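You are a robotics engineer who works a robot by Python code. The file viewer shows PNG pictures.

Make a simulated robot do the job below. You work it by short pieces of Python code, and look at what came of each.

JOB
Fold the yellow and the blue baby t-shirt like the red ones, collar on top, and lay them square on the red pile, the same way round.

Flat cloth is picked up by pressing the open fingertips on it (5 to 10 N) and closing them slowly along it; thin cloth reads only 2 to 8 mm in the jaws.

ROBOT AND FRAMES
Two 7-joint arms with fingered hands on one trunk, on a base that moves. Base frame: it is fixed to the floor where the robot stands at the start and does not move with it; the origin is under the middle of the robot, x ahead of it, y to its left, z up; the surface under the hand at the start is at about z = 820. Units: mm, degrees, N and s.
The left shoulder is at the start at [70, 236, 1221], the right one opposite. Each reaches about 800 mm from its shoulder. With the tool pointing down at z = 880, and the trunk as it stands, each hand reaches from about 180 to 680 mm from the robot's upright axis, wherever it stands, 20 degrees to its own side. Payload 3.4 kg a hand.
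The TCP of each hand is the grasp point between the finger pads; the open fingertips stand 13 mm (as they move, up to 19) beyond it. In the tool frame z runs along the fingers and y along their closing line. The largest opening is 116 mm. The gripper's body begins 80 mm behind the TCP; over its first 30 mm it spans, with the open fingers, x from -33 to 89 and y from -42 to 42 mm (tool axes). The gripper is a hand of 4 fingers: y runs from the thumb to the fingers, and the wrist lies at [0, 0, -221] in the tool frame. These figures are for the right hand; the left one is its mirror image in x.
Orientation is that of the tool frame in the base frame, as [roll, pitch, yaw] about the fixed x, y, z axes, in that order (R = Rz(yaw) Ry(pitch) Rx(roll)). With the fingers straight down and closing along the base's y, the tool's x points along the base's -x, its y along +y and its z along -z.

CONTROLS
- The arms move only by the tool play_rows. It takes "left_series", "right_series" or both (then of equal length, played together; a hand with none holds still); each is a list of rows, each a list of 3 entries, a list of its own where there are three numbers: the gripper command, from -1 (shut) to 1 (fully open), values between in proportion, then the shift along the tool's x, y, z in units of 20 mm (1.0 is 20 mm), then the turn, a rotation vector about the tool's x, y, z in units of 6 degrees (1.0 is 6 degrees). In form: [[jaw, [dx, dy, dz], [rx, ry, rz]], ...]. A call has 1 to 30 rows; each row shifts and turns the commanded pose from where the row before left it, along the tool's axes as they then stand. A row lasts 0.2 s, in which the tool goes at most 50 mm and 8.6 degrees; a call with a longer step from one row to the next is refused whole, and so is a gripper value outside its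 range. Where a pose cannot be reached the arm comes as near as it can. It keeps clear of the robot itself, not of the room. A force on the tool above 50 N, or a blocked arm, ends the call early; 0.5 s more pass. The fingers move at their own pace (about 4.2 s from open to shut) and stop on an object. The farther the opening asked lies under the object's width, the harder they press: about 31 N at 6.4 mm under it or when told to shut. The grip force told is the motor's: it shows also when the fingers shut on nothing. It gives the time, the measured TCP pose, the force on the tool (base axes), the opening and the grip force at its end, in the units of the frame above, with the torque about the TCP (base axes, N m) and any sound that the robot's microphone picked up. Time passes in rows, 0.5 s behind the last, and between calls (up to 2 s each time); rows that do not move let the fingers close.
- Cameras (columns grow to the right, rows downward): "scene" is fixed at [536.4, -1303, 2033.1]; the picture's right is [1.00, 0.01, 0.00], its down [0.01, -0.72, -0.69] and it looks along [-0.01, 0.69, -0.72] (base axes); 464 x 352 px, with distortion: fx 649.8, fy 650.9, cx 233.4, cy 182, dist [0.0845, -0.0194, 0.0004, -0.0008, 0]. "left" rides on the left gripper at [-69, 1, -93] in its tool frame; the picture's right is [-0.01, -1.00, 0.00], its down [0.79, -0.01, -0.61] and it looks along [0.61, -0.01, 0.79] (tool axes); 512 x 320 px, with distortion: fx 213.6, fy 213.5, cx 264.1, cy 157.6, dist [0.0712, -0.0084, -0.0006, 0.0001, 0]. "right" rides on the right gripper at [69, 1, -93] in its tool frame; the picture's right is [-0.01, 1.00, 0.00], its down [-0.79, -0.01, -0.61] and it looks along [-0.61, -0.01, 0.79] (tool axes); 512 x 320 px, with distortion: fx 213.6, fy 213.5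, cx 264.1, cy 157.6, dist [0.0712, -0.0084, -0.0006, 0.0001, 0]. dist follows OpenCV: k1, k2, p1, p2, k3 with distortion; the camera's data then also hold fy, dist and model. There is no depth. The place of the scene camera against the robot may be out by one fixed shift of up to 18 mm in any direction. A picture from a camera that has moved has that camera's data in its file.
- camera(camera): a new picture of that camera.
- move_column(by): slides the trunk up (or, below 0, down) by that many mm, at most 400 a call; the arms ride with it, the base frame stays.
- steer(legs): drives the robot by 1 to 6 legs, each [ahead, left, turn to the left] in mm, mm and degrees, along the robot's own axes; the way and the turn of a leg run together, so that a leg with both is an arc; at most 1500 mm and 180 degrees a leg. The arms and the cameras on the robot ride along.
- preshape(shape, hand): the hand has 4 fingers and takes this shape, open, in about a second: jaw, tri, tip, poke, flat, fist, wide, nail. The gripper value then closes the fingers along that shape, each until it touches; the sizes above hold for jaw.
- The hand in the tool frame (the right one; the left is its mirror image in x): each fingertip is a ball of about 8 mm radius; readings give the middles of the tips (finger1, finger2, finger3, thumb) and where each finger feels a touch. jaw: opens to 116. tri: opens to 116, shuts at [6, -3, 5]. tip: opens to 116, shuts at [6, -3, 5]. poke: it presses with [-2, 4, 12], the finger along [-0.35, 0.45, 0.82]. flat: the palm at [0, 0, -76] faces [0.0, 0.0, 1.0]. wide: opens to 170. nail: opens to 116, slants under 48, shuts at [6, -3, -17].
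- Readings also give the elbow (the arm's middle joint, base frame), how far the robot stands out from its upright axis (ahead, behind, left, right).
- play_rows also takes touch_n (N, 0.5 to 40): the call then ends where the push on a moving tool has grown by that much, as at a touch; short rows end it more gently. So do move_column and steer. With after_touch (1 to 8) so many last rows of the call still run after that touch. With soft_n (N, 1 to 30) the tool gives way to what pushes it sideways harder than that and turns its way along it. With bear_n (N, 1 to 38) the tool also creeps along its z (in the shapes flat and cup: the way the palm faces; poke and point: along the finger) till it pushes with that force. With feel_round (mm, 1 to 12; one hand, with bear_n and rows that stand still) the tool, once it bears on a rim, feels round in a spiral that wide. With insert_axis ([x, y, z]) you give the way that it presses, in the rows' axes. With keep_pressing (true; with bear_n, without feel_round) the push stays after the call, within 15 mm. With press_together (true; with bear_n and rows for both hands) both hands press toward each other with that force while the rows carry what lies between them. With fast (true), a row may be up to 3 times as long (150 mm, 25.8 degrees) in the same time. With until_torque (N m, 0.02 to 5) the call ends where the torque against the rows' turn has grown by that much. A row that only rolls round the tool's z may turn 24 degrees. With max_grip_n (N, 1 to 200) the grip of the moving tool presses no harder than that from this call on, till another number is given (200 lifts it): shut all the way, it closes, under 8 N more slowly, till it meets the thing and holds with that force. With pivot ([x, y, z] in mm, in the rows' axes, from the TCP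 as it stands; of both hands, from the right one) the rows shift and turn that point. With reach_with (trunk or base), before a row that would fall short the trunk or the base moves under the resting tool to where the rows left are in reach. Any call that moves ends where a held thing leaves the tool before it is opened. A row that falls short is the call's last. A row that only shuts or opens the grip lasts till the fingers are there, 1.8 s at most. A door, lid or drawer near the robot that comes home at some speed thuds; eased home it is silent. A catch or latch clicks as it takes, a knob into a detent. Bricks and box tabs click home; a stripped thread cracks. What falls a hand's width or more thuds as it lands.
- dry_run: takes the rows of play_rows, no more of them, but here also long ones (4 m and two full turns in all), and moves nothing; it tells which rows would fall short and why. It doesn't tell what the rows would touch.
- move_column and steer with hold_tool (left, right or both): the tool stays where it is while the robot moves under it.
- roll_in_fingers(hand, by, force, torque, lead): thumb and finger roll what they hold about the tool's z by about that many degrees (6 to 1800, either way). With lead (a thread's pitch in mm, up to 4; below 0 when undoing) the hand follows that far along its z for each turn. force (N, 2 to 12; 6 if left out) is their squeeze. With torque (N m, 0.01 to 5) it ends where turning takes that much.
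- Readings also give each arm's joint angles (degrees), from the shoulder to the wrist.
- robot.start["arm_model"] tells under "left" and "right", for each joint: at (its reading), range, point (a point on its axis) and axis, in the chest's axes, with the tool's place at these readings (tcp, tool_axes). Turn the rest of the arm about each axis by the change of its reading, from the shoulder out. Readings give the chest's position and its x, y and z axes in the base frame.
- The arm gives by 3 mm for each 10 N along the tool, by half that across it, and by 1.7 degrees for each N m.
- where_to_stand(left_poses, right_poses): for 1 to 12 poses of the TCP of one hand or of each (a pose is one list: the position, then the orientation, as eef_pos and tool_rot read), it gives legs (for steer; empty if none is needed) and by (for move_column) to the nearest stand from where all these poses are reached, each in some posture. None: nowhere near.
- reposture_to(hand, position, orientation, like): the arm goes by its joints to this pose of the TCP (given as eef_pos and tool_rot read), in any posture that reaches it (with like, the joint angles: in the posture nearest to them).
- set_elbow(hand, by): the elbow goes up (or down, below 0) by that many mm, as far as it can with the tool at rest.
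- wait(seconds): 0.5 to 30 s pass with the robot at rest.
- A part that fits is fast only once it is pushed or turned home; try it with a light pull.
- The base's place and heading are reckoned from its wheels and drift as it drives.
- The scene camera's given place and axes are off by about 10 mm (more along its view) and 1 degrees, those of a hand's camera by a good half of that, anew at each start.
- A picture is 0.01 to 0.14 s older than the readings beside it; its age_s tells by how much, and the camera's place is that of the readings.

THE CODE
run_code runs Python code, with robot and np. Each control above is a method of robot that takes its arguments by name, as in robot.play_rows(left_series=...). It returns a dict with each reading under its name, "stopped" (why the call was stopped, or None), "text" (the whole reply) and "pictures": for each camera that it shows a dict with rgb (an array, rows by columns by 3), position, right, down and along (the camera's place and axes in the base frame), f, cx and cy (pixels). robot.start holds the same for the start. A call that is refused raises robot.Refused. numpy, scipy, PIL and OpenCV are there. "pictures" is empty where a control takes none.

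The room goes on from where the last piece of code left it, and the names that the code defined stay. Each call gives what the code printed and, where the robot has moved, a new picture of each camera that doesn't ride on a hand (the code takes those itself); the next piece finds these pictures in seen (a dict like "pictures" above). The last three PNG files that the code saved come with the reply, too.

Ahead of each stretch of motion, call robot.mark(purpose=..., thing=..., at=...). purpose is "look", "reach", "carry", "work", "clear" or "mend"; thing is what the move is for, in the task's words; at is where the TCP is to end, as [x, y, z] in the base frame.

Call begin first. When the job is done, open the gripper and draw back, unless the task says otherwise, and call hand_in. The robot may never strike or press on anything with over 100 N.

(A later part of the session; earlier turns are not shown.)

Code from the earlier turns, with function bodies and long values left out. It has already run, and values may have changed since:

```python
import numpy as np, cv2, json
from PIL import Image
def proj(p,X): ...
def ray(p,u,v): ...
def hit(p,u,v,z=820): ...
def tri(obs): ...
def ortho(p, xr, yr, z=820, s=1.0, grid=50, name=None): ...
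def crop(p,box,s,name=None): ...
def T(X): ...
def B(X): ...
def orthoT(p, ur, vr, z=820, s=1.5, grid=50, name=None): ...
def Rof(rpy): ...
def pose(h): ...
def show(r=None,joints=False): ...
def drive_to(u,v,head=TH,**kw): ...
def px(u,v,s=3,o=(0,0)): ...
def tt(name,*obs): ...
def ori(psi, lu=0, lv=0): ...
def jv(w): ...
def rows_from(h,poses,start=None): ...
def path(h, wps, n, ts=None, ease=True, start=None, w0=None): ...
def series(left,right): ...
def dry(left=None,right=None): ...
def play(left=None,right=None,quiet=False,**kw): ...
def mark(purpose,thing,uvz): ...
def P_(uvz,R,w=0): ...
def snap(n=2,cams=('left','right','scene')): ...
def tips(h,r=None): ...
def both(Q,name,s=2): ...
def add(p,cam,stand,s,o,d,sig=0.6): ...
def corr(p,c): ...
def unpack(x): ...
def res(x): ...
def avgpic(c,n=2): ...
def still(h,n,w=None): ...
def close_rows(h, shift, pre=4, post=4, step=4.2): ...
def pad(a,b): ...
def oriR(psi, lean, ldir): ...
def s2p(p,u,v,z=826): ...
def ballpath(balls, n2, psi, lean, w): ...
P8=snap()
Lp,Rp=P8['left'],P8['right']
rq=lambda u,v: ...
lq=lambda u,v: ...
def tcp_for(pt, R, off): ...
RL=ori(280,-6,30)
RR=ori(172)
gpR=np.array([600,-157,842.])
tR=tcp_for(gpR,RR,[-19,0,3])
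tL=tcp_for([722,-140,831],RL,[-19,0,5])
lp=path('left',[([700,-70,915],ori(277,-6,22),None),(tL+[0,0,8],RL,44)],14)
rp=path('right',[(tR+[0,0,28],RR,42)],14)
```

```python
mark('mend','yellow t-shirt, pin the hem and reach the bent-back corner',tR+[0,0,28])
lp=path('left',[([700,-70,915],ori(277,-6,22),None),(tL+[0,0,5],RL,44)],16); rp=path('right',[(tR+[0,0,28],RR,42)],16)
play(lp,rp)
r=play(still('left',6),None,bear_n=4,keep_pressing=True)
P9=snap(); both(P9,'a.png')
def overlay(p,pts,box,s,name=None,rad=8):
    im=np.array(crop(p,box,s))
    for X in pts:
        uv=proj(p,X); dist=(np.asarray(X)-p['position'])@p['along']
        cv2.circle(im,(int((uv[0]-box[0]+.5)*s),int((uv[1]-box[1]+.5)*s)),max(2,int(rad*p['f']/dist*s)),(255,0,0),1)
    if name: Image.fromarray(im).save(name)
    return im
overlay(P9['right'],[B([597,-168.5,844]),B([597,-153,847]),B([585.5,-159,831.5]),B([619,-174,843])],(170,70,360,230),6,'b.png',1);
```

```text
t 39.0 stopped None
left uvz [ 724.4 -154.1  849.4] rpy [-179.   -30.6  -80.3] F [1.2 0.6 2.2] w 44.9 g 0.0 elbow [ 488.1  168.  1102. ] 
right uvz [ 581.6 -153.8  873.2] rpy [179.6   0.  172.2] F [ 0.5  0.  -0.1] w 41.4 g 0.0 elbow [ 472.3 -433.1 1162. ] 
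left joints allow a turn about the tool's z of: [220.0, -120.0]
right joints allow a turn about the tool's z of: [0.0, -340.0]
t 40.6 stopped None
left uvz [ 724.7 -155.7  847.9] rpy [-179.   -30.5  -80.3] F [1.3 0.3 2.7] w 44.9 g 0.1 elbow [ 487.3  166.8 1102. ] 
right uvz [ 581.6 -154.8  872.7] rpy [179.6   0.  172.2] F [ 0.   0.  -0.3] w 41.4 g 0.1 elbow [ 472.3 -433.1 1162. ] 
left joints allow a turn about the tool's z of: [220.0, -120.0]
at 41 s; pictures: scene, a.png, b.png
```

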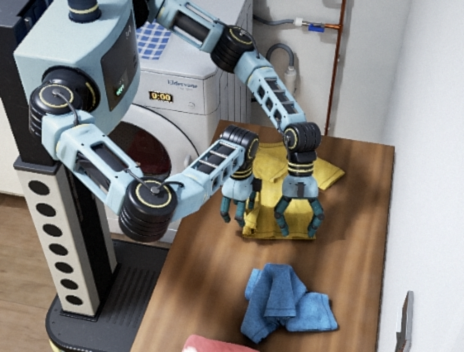

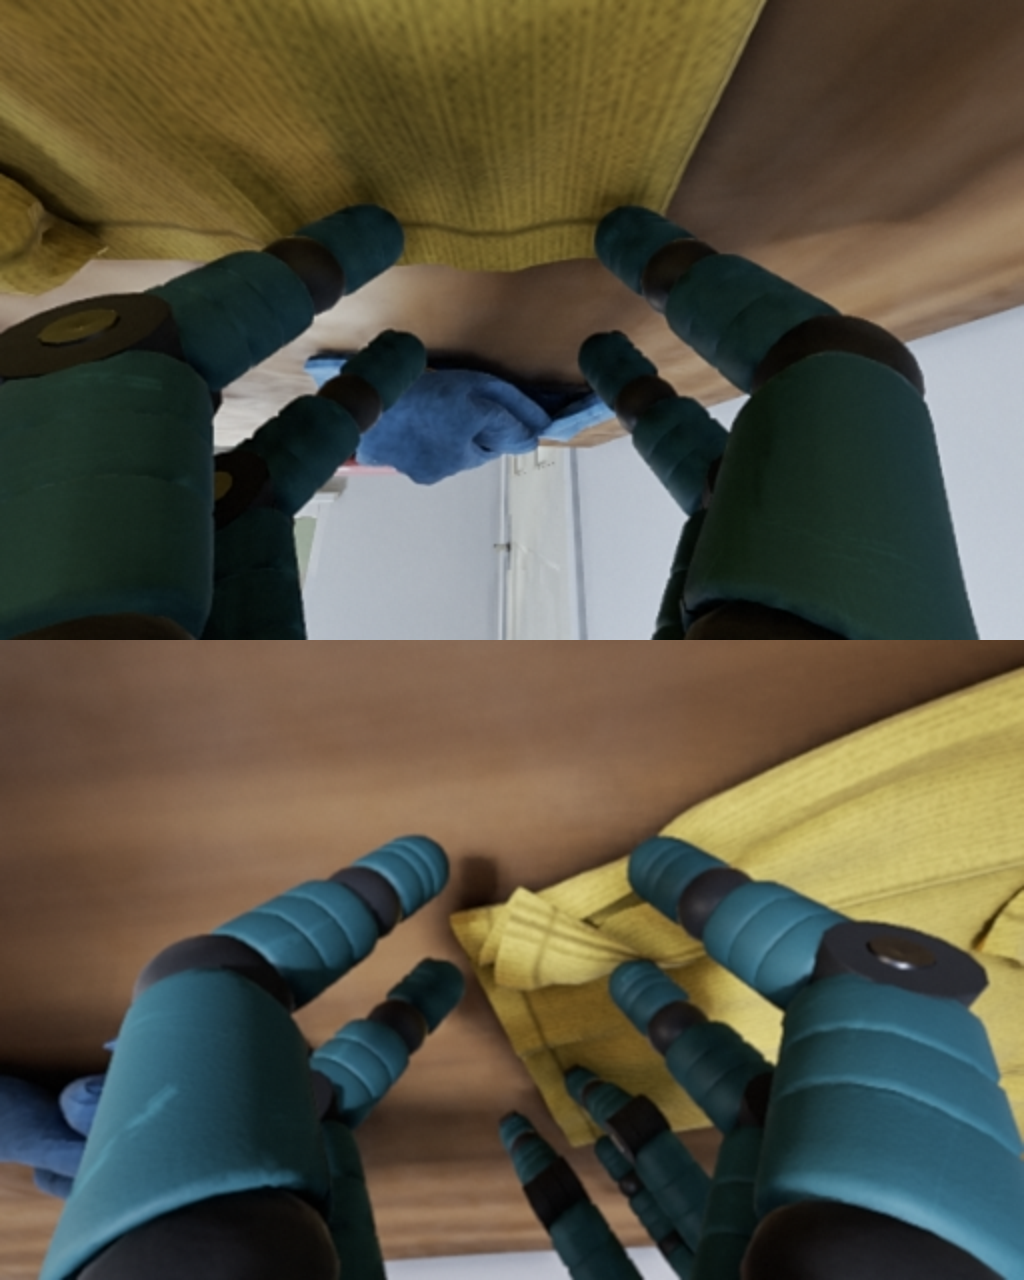

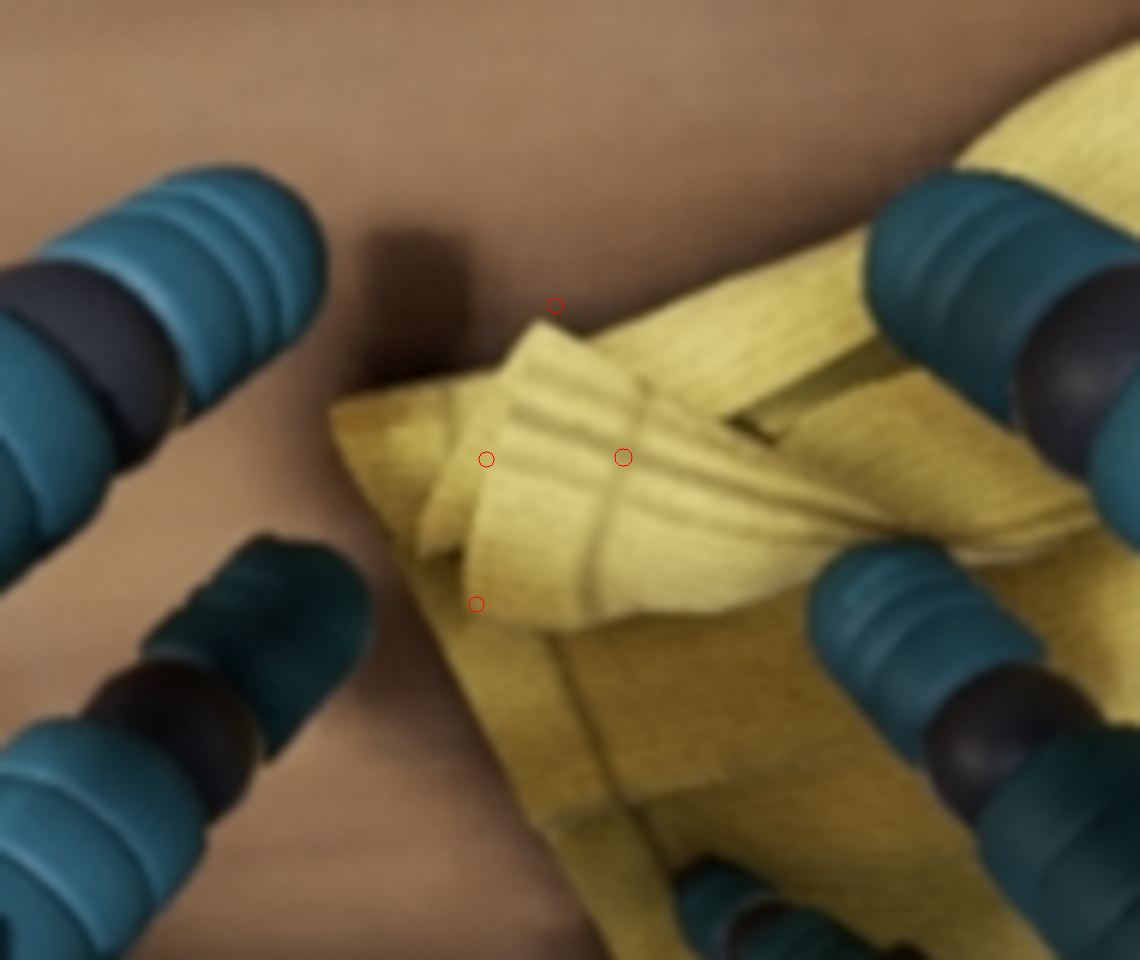

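```python
play(still('left',4),None,bear_n=6,keep_pressing=True,quiet=True)
g=tR+[-1,0,-1]
mark('mend','yellow t-shirt, pinch the bent-back hem corner',g)
rp=path('right',[(g,RR,38)],5); rp+=[(rp[-1][0],RR,w) for w in (33,28,23,18,13,0,0,0,0,0)]
r=play(None,rp); print(r['right_fingertips'])
P10=snap(); both(P10,'a.png')
```

```text
left joints allow a turn about the tool's z of: [220.0, -120.0]
t 46.5 stopped None
left uvz [ 725.5 -158.   844. ] rpy [-179.2  -30.5  -80.2] F [1.5 0.4 7. ] w 44.5 g 0.0 elbow [ 486.9  159.5 1101. ] 
right uvz [ 580.2 -154.5  844.8] rpy [-179.9    0.1  171.8] F [ 0.  -0.1  0.4] w 0.0 g 31.3 elbow [ 472.2 -428.  1149. ] 
right joints allow a turn about the tool's z of: [0.0, -340.0]
[[19.6, 4.8, 4.6], [-19.0, 7.8, 1.9], [-18.5, -7.9, 1.3], [18.8, -4.3, 3.8]]
at 47 s; pictures: scene, a.png
```

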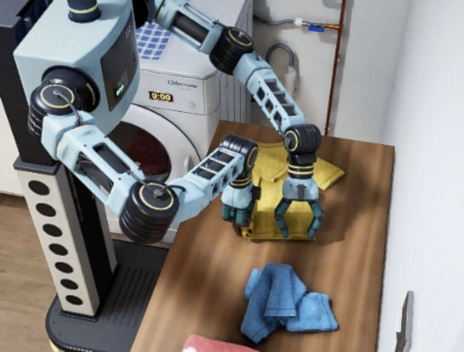

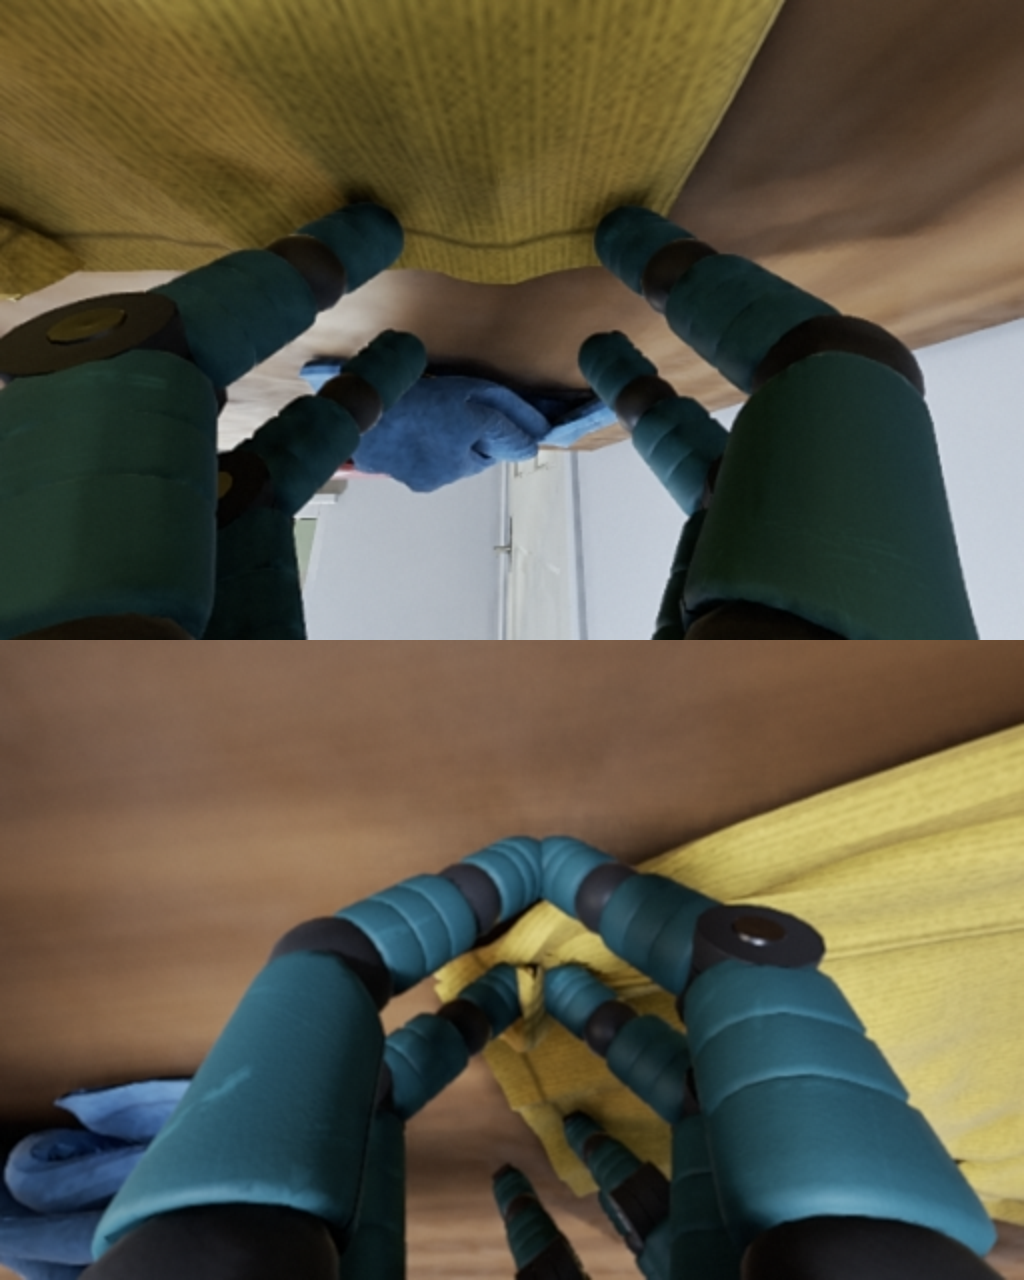

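```python
R2=ori(186,-8); R1_=ori(178,-3)
e=tcp_for([524,-181,872],R2,[-19,0,2])
mark('mend','yellow t-shirt, pull the pleat out of the near flap',e)
rp=path('right',[(tcp_for([583,-164,872],R1_,[-19,0,2]),R1_,0),(e,R2,0)],9,ts=[0.4,1])
play(None,rp)
P11=snap(); both(P11,'a.png'); orthoT(P11['scene'],(450,850),(-250,220),z=826,s=2.8,name='b.png');
```

```text
t 49.8 stopped None
left uvz [ 725.  -158.6  843.7] rpy [-179.2  -30.5  -80.2] F [0.8 0.8 5.7] w 44.9 g 0.0 elbow [ 485.9  159.3 1101. ] 
right uvz [ 504.8 -181.5  870.5] rpy [-179.1    8.  -174.2] F [ 1.7  0.3 -0.1] w 0.0 g 30.9 elbow [ 432.9 -476.8 1150. ] 
right joints allow a turn about the tool's z of: [0.0, -360.0]
at 50 s; pictures: scene, a.png, b.png
```

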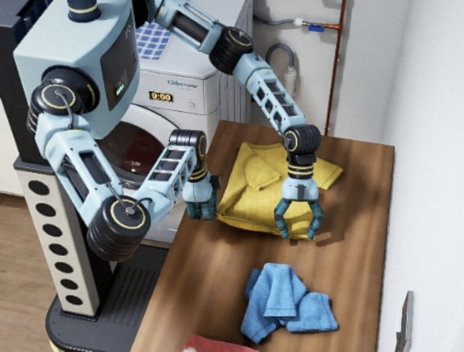

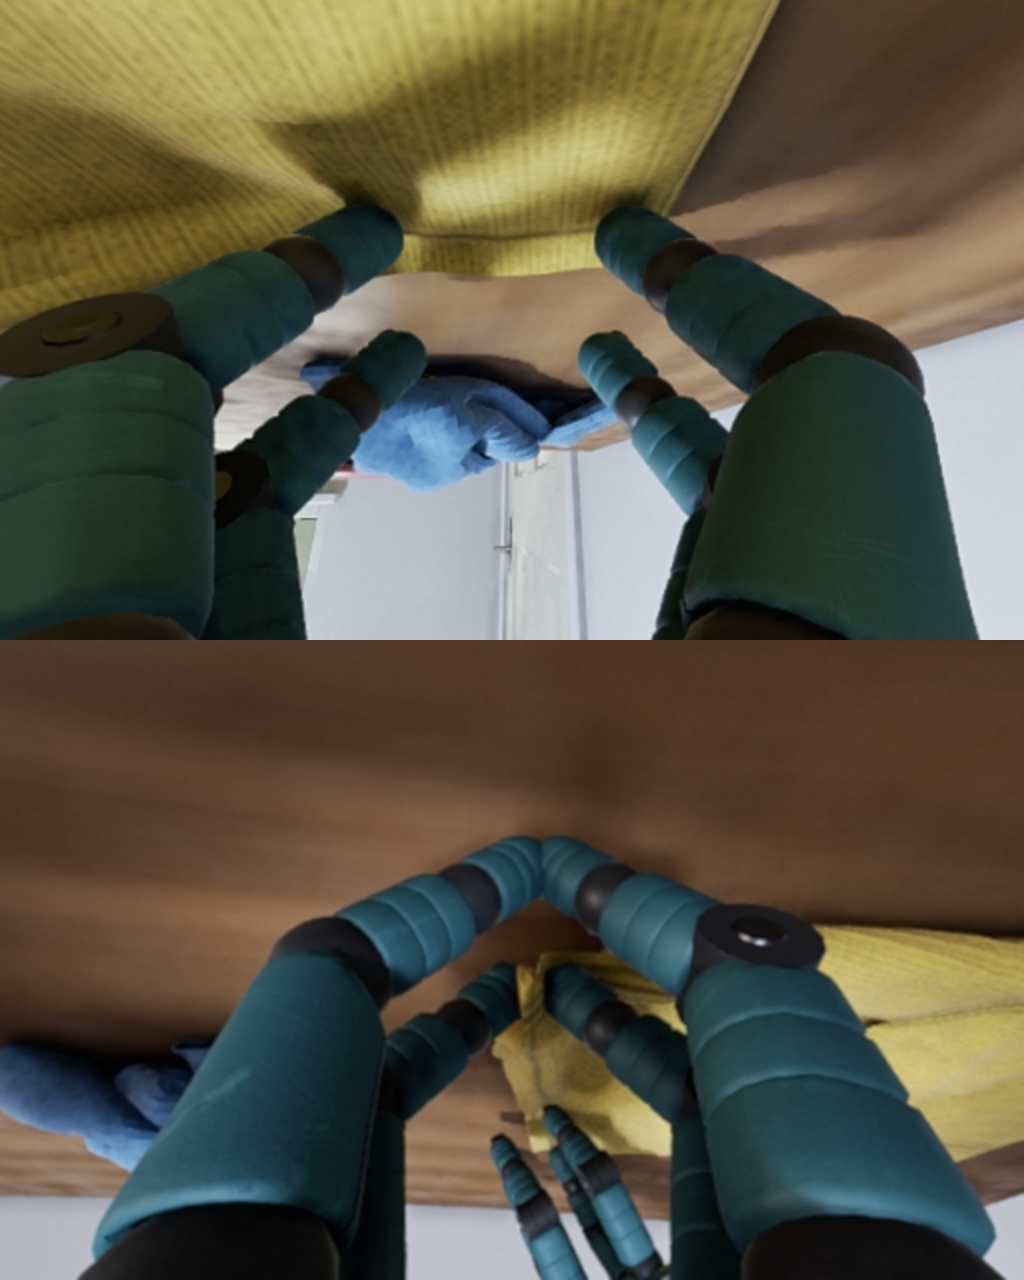

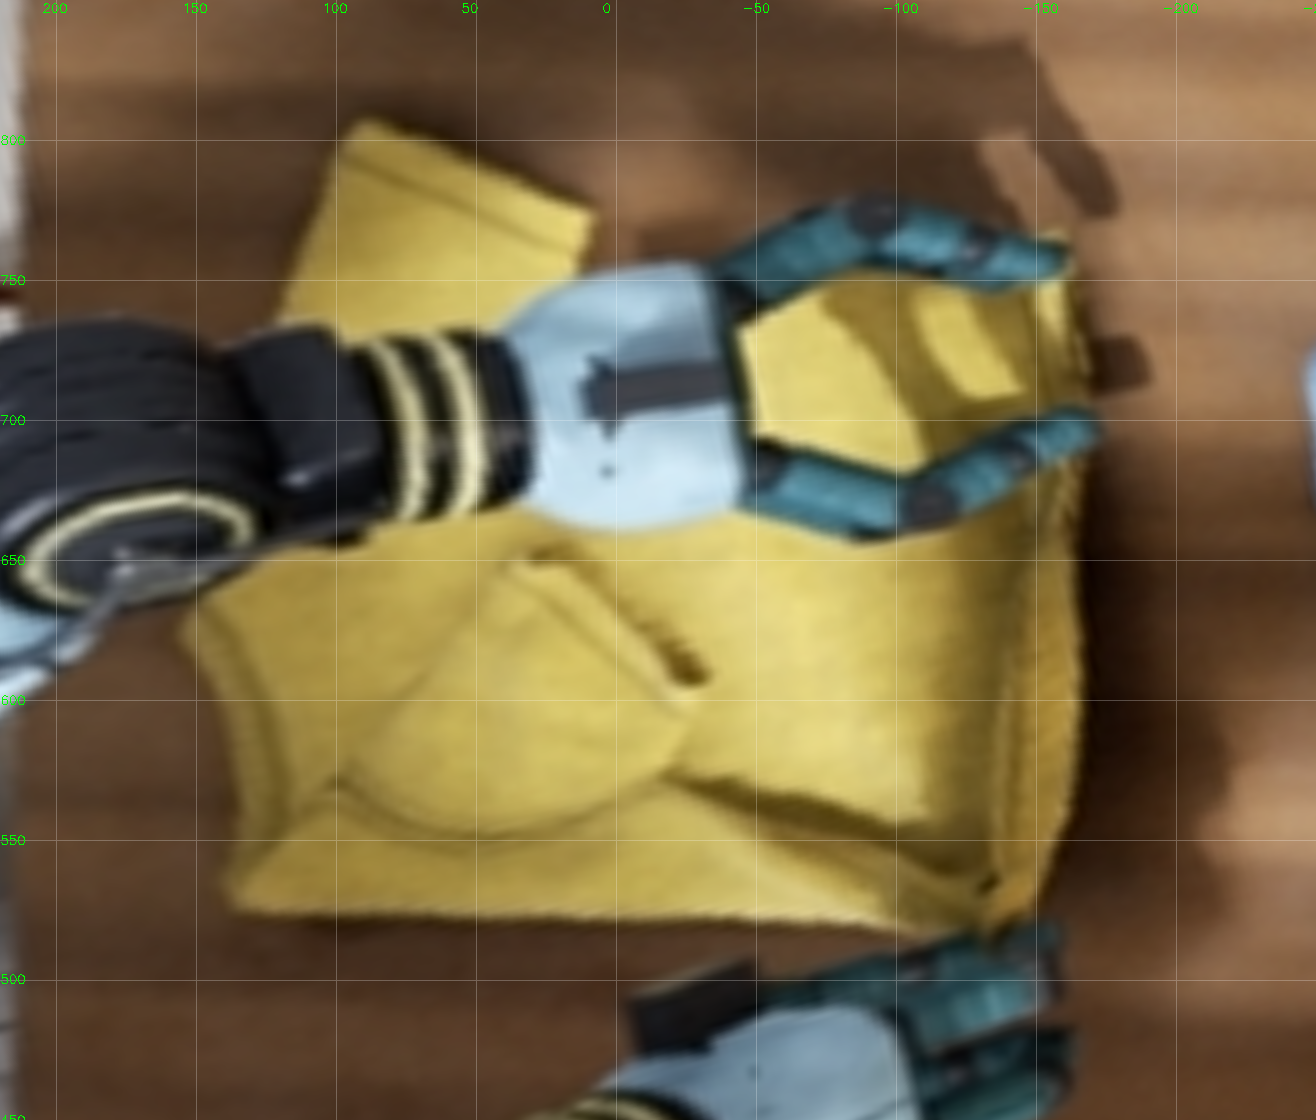

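```python
W=[([560,-183,878],ori(187,4)),([594,-183,866],ori(188,18)),([617,-181,838],ori(188,34))]
wr=[(tcp_for(p,R,[-19,0,2]),R,0) for p,R in W]
mark('mend','yellow t-shirt, lay the near hem corner over',wr[-1][0])
pl=T(pose('left')[0])
lp=path('left',[(pl+[0,6,18],None,None),([700,-20,915],ori(255,-10,12),None),([690,70,940],ori(225,-12,0),40)],12,ts=[0.25,0.65,1])
rp=path('right',wr,12,ts=[0.4,0.7,1])
r=dry(lp,rp)
if 'every row' in r['text']:
    play(lp,rp)
    P12=snap(); both(P12,'a.png'); orthoT(P12['scene'],(450,850),(-250,220),z=826,s=2.8,name='b.png');
```

```text
left_series 12 max step 47.91709875150473 9.208284413604115
right_series 12 max step 13.9404978836599 5.084367876352489
every row is in reach
left fingertips at the last pose, as now bent (base frame): [[690.0, -47.0, 933.0], [658.0, -68.0, 927.0], [689.0, -117.0, 936.0], [721.0, -98.0, 942.0]]
right fingertips at the last pose, as now bent (base frame): [[530.0, -305.0, 857.0], [564.0, -304.0, 839.0], [562.0, -320.0, 838.0], [530.0, -314.0, 857.0]]
Traceback (most recent call last):
  File "code25", line 10, in <module>
    play(lp,rp)
    ~~~~^^^^^^^
  File "code7", line 39, in play
    r=robot.play_rows(**series(left,right),**kw); ST['r']=r
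Refused: row 6 steps farther than a row can; nothing moved
at 50 s; pictures: scene
```

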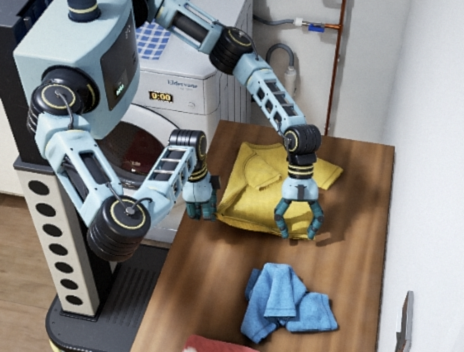

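```python
lp=path('left',[(pl+[0,6,18],None,None),([700,-20,915],ori(255,-10,12),None),([690,70,940],ori(225,-12,0),40)],15,ts=[0.22,0.65,1])
rp=path('right',wr,15,ts=[0.4,0.7,1])
play(lp,rp)
P12=snap(); both(P12,'a.png'); orthoT(P12['scene'],(450,850),(-250,220),z=826,s=2.8,name='b.png');
```

```text
t 54.2 stopped None
left uvz [690.1  70.5 938.3] rpy [-171.5    8.6 -134.3] F [-0.  -0.7 -0.6] w 39.8 g 0.2 elbow [ 473.6  323.6 1187. ] 
right uvz [ 603.3 -183.4  849.8] rpy [ 174.8  -33.7 -170.5] F [-0.2 -1.3  0.5] w 0.0 g 30.9 elbow [ 493.7 -359.6 1128. ] 
left joints allow a turn about the tool's z of: [190.0, -160.0]
right joints allow a turn about the tool's z of: [50.0, -290.0]
at 55 s; pictures: scene, a.png, b.png
```

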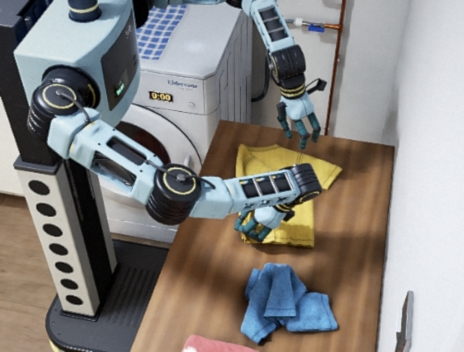

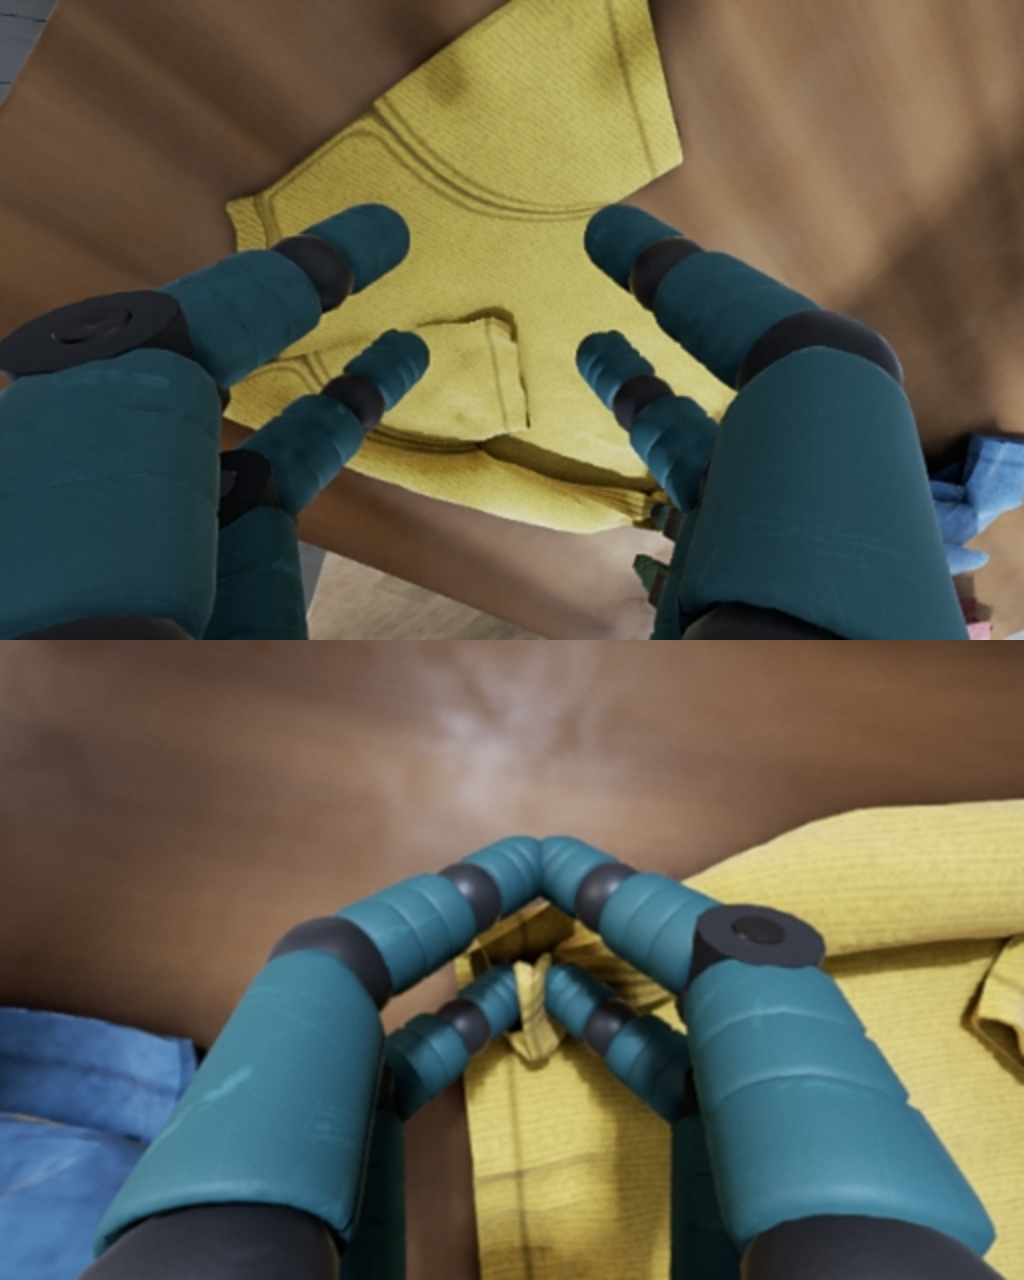

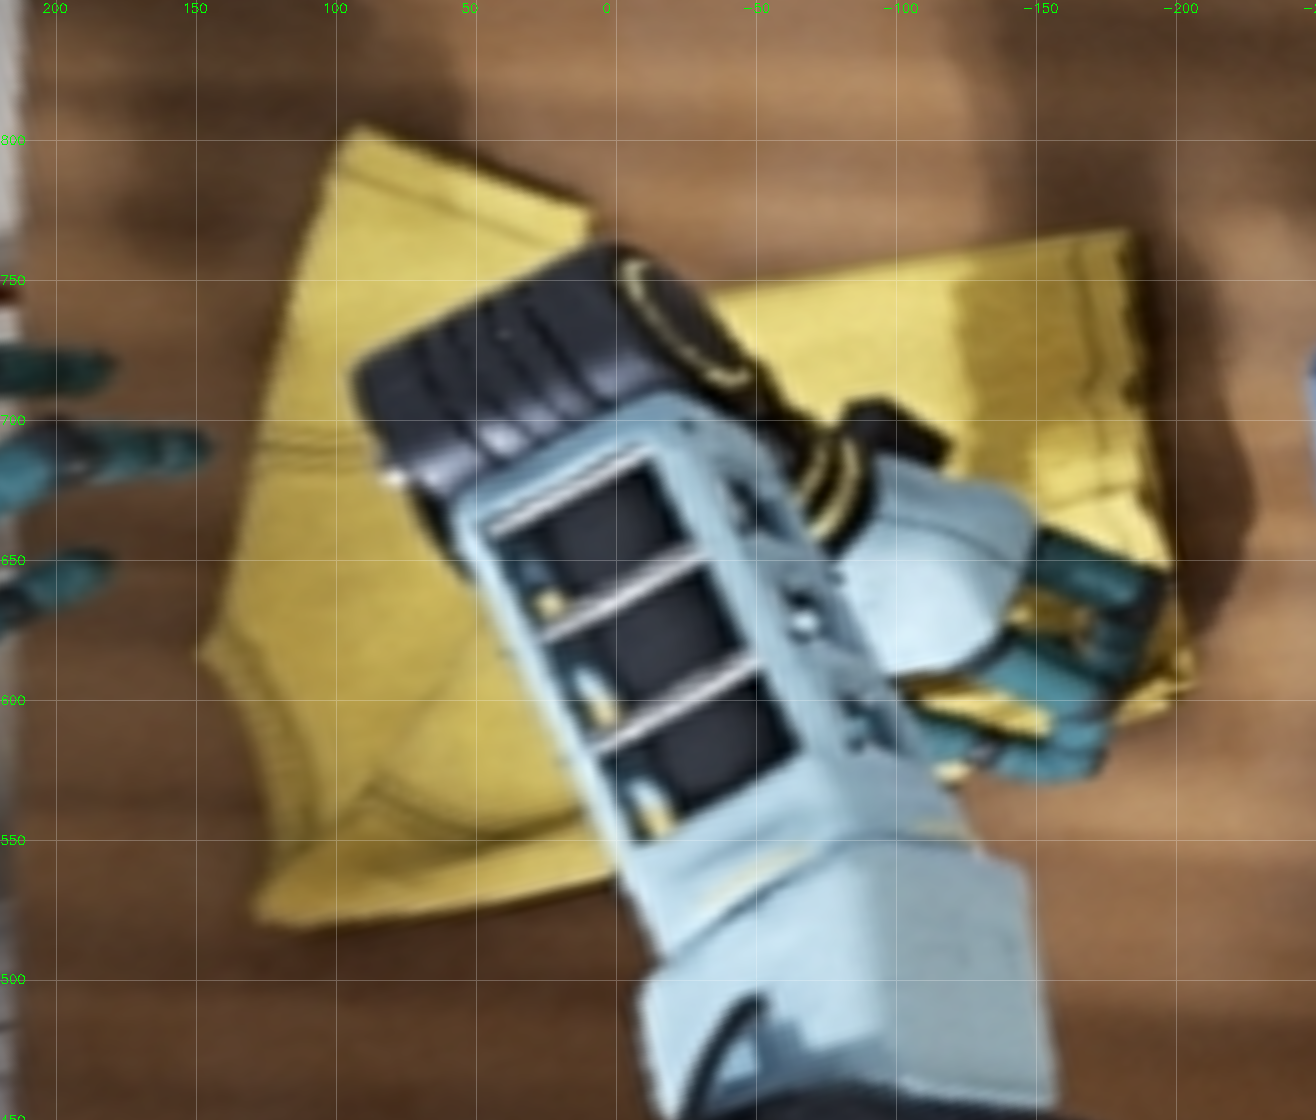

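```python
crop(P12['right'],(205,90,405,240),6,'a.png'); crop(P12['left'],(170,140,360,310),6,'b.png'); crop(P12['scene'],(215,190,325,260),10,'c.png');
for q in ((457,320),(545,262),(700,235),(830,172),(470,450),(478,635)): print(q,T(hit(P12['right'],*px(*q,2),826)))
print(T(tips('right')))
```

```text
(457, 320) [ 612.6 -205.7  826. ]
(545, 262) [ 591.2 -180.1  826. ]
(700, 235) [ 577.1 -131.9  826. ]
(830, 172) [553.4 -94.4 826. ]
(470, 450) [ 653.6 -197.1  826. ]
(478, 635) [ 712.2 -187.8  826. ]
[[ 584.1 -181.4  857.2]
 [ 616.9 -173.1  838.3]
 [ 618.7 -188.7  837.9]
 [ 586.3 -190.3  856.8]]
at 55 s; pictures: a.png, b.png, c.png
```

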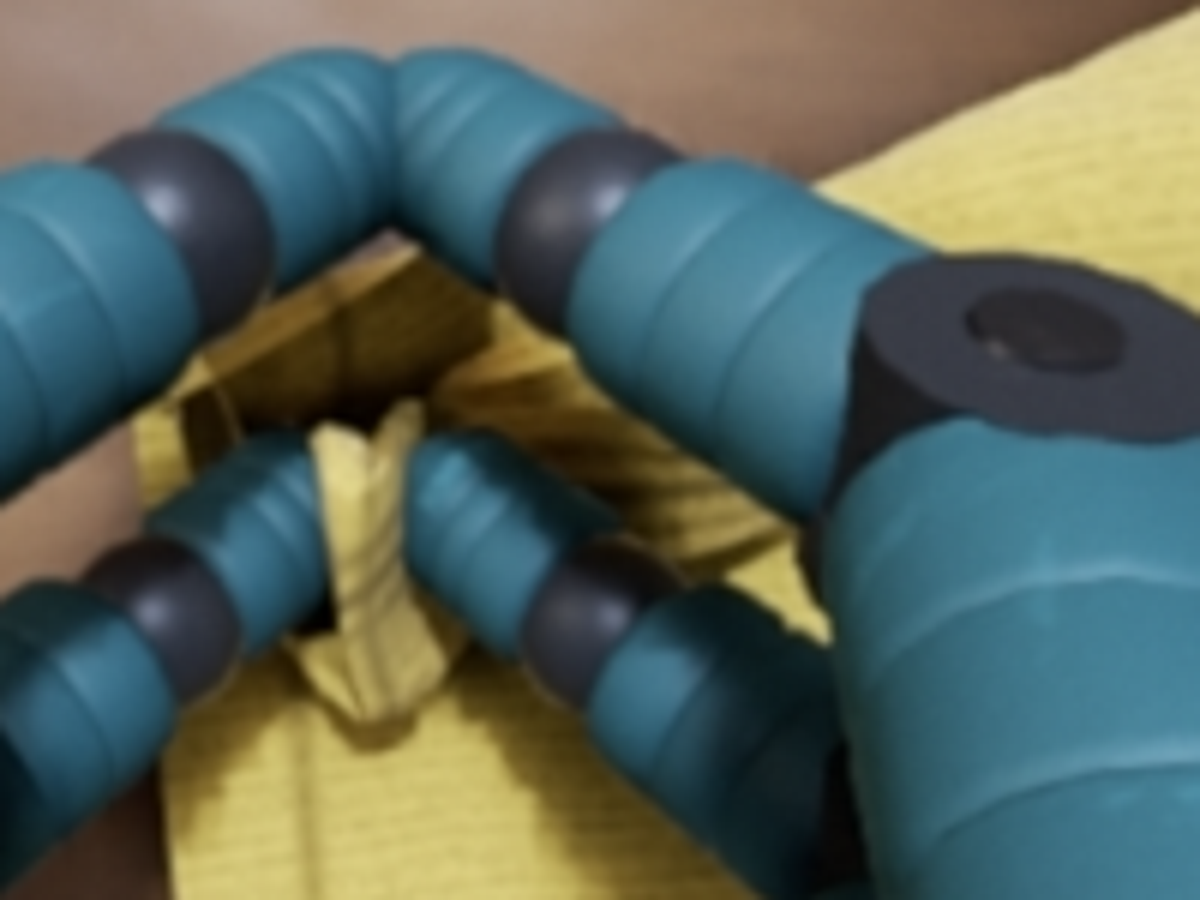

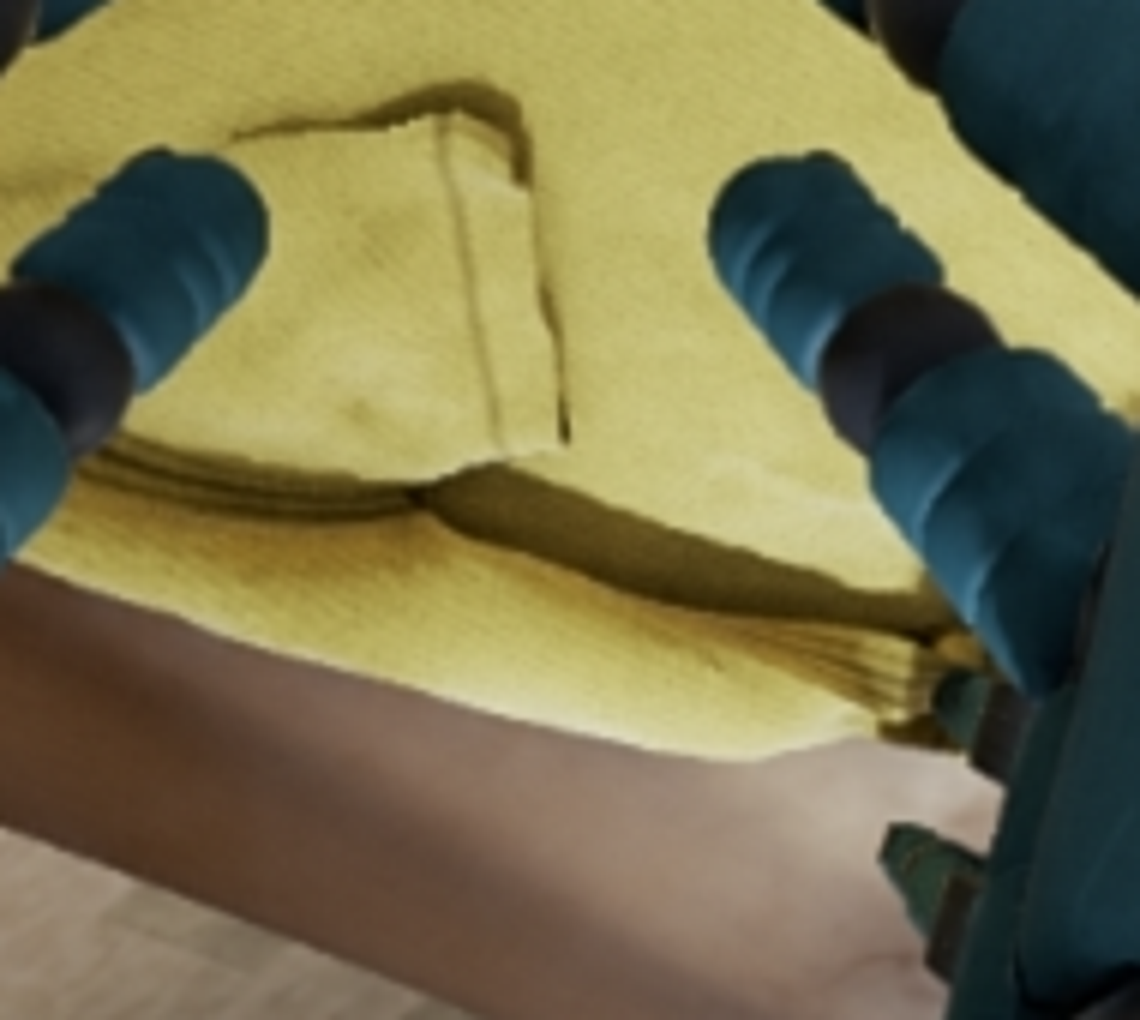

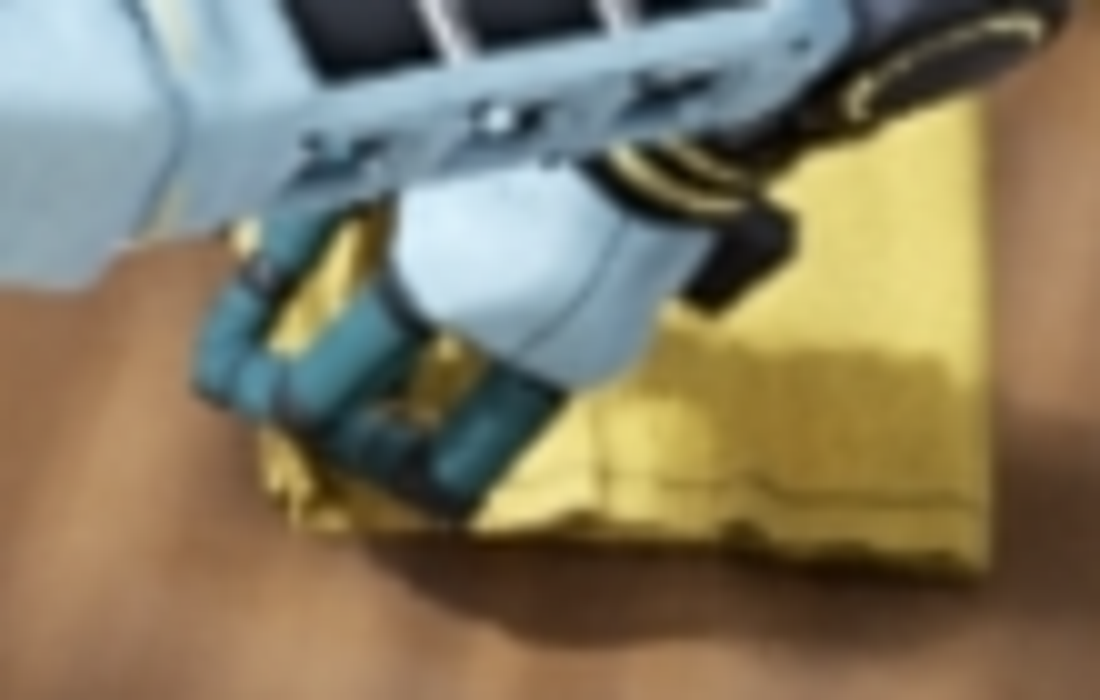

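```python
pr=T(pose('right')[0])
mark('clear','yellow t-shirt, near hem corner',[610,-200,930])
rp=path('right',[(pr+[0,0,2],None,30)],6,ease=False)
rp+=path('right',[(pr+[12,0,25],ori(195,26),30),([615,-200,935],ori(245,0),36)],11,ts=[0.3,1],start=rp[-1][:2],w0=30)
play(None,rp)
P13=snap(); both(P13,'a.png'); orthoT(P13['scene'],(450,850),(-250,220),z=826,s=2.8,name='b.png');
```

```text
Traceback (most recent call last):
  File "code28", line 6, in <module>
    play(None,rp)
    ~~~~^^^^^^^^^
  File "code7", line 39, in play
    r=robot.play_rows(**series(left,right),**kw); ST['r']=r
Refused: row 11 steps farther than a row can; nothing moved
at 55 s; pictures: scene
```

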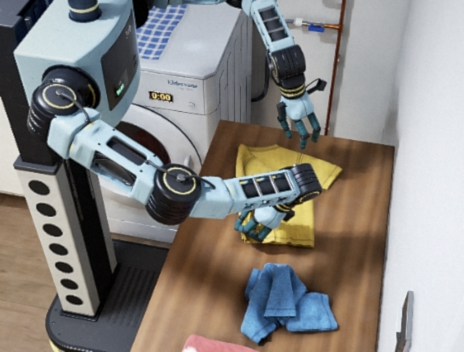

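```python
def okrows(h,ps,start=None,lim=(48,8.4)):
    rw=rows_from(h,ps,start); return max(np.linalg.norm(x[1]) for x in rw)*20<lim[0] and max(np.linalg.norm(x[2]) for x in rw)*6<lim[1]
def plan(lw=None,rw=None,n=6,ts=None,tsl=None,tsr=None,ease=True,pre=None):
    # pre: (left poses, right poses) that come first
    pre=pre or (None,None)
    while True:
        out=[];ok=True
        for h,w,t,pp in (('left',lw,tsl or ts,pre[0]),('right',rw,tsr or ts,pre[1])):
            if w is None: out.append(None if pp is None else pp+[pp[-1]]*n); continue
            st=pp[-1][:2] if pp else None
            ps=path(h,w,n,ts=t,ease=ease,start=st,w0=pp[-1][2] if pp else None); ok&=okrows(h,ps,st); out.append((pp or [])+ps)
        if ok: return out
        n+=1
rp0=path('right',[(pr+[0,0,2],None,30)],6,ease=False)
lp,rp=plan(None,[(pr+[12,0,25],ori(195,26),30),([615,-200,935],ori(245,0),36)],10,ts=[0.25,1],pre=(None,rp0))
play(None,rp)
P13=snap(); both(P13,'a.png'); orthoT(P13['scene'],(450,850),(-250,220),z=826,s=2.8,name='b.png');
```

```text
t 60.0 stopped None
left uvz [690.   70.1 938.3] rpy [-171.5    8.6 -134.3] F [-0.2 -0.9 -0.7] w 39.8 g 0.1 elbow [ 473.6  323.6 1187. ] 
right uvz [ 614.6 -201.1  935.1] rpy [-179.9    0.1 -114.8] F [ 0.2  0.1 -0.6] w 36.3 g 0.1 elbow [ 456.3 -462.3 1183. ] 
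right joints allow a turn about the tool's z of: [80.0, -260.0]
at 60 s; pictures: scene, a.png, b.png
```

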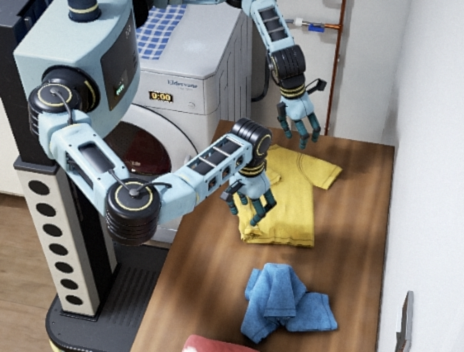

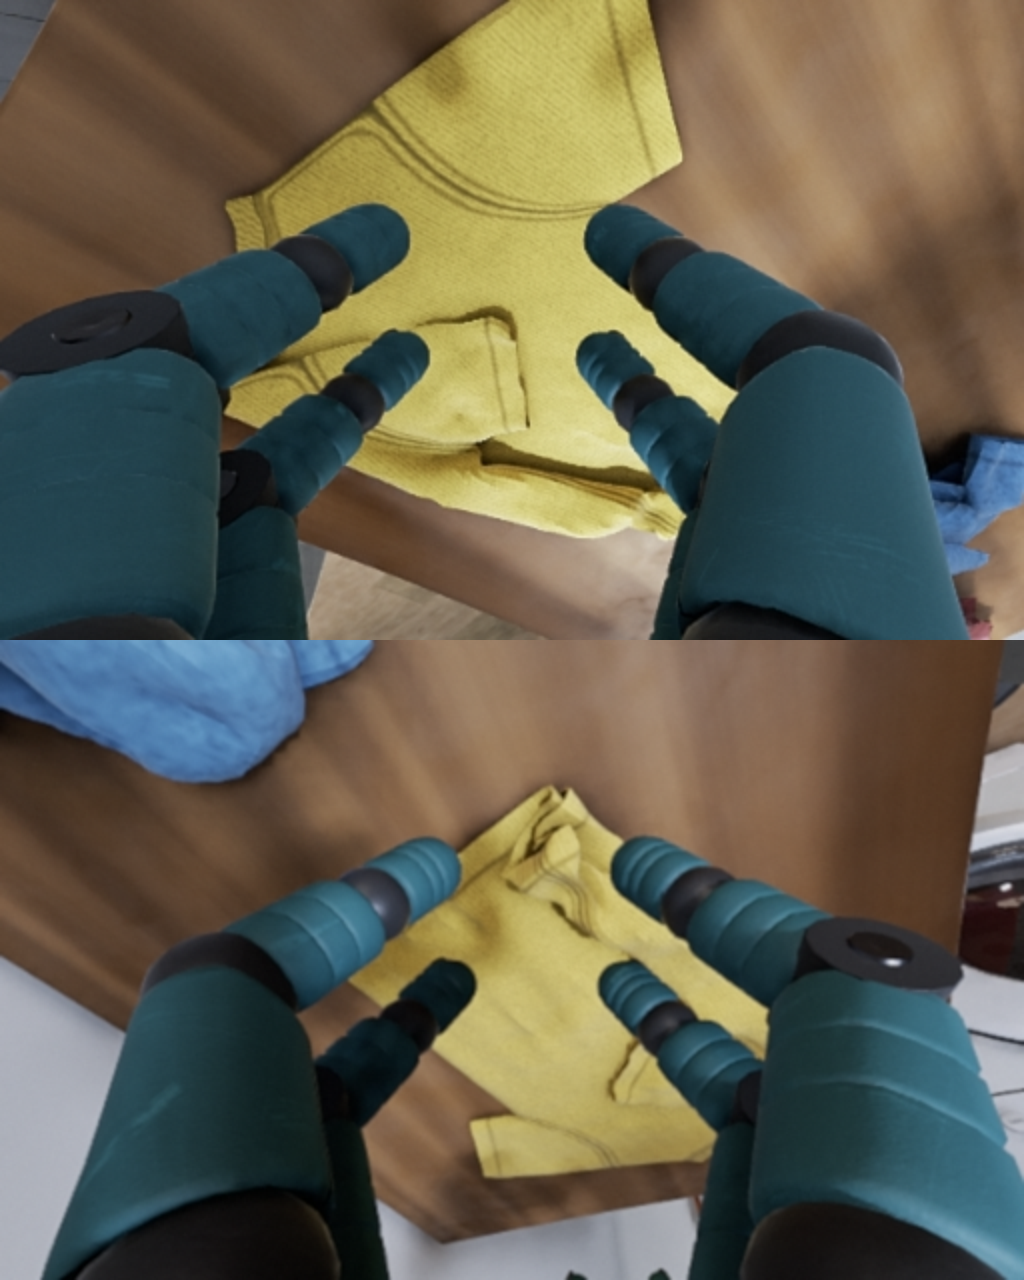

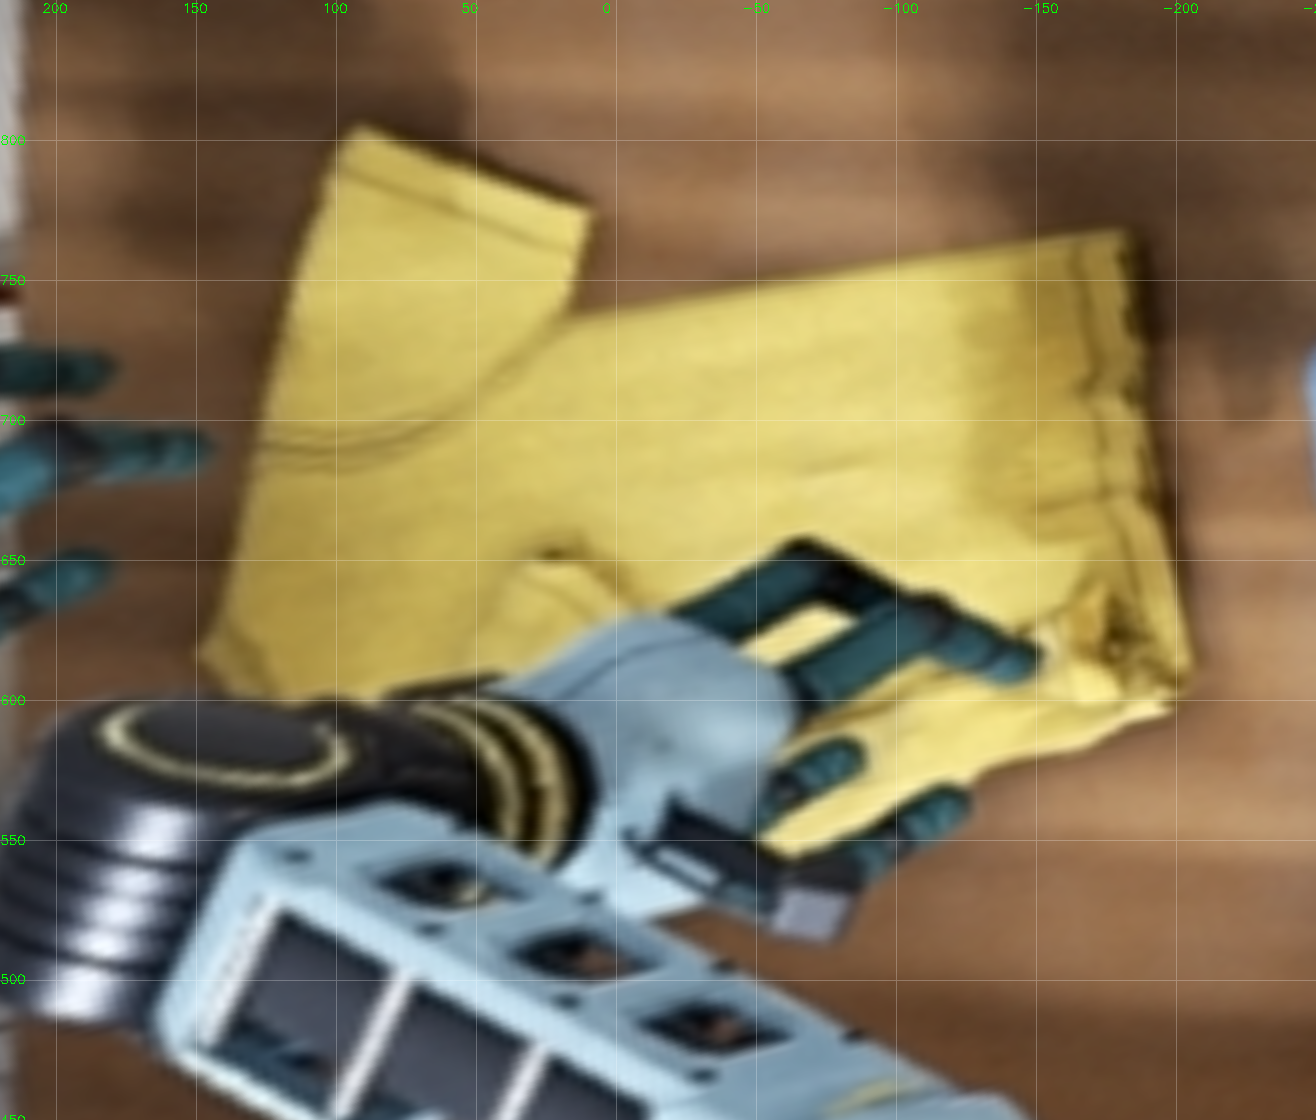

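```python
P13=snap(4)
crop(P13['right'],(220,55,340,175),9,'a.png')
a=orthoT(P13['left'],(490,820),(-230,170),z=828,s=2); b=orthoT(P13['right'],(490,820),(-230,170),z=828,s=2); Image.fromarray(np.vstack([a,b])).save('b.png')
crop(P13['scene'],(225,195,325,255),10,'c.png');
```

```text
at 60 s; pictures: a.png, b.png, c.png
```

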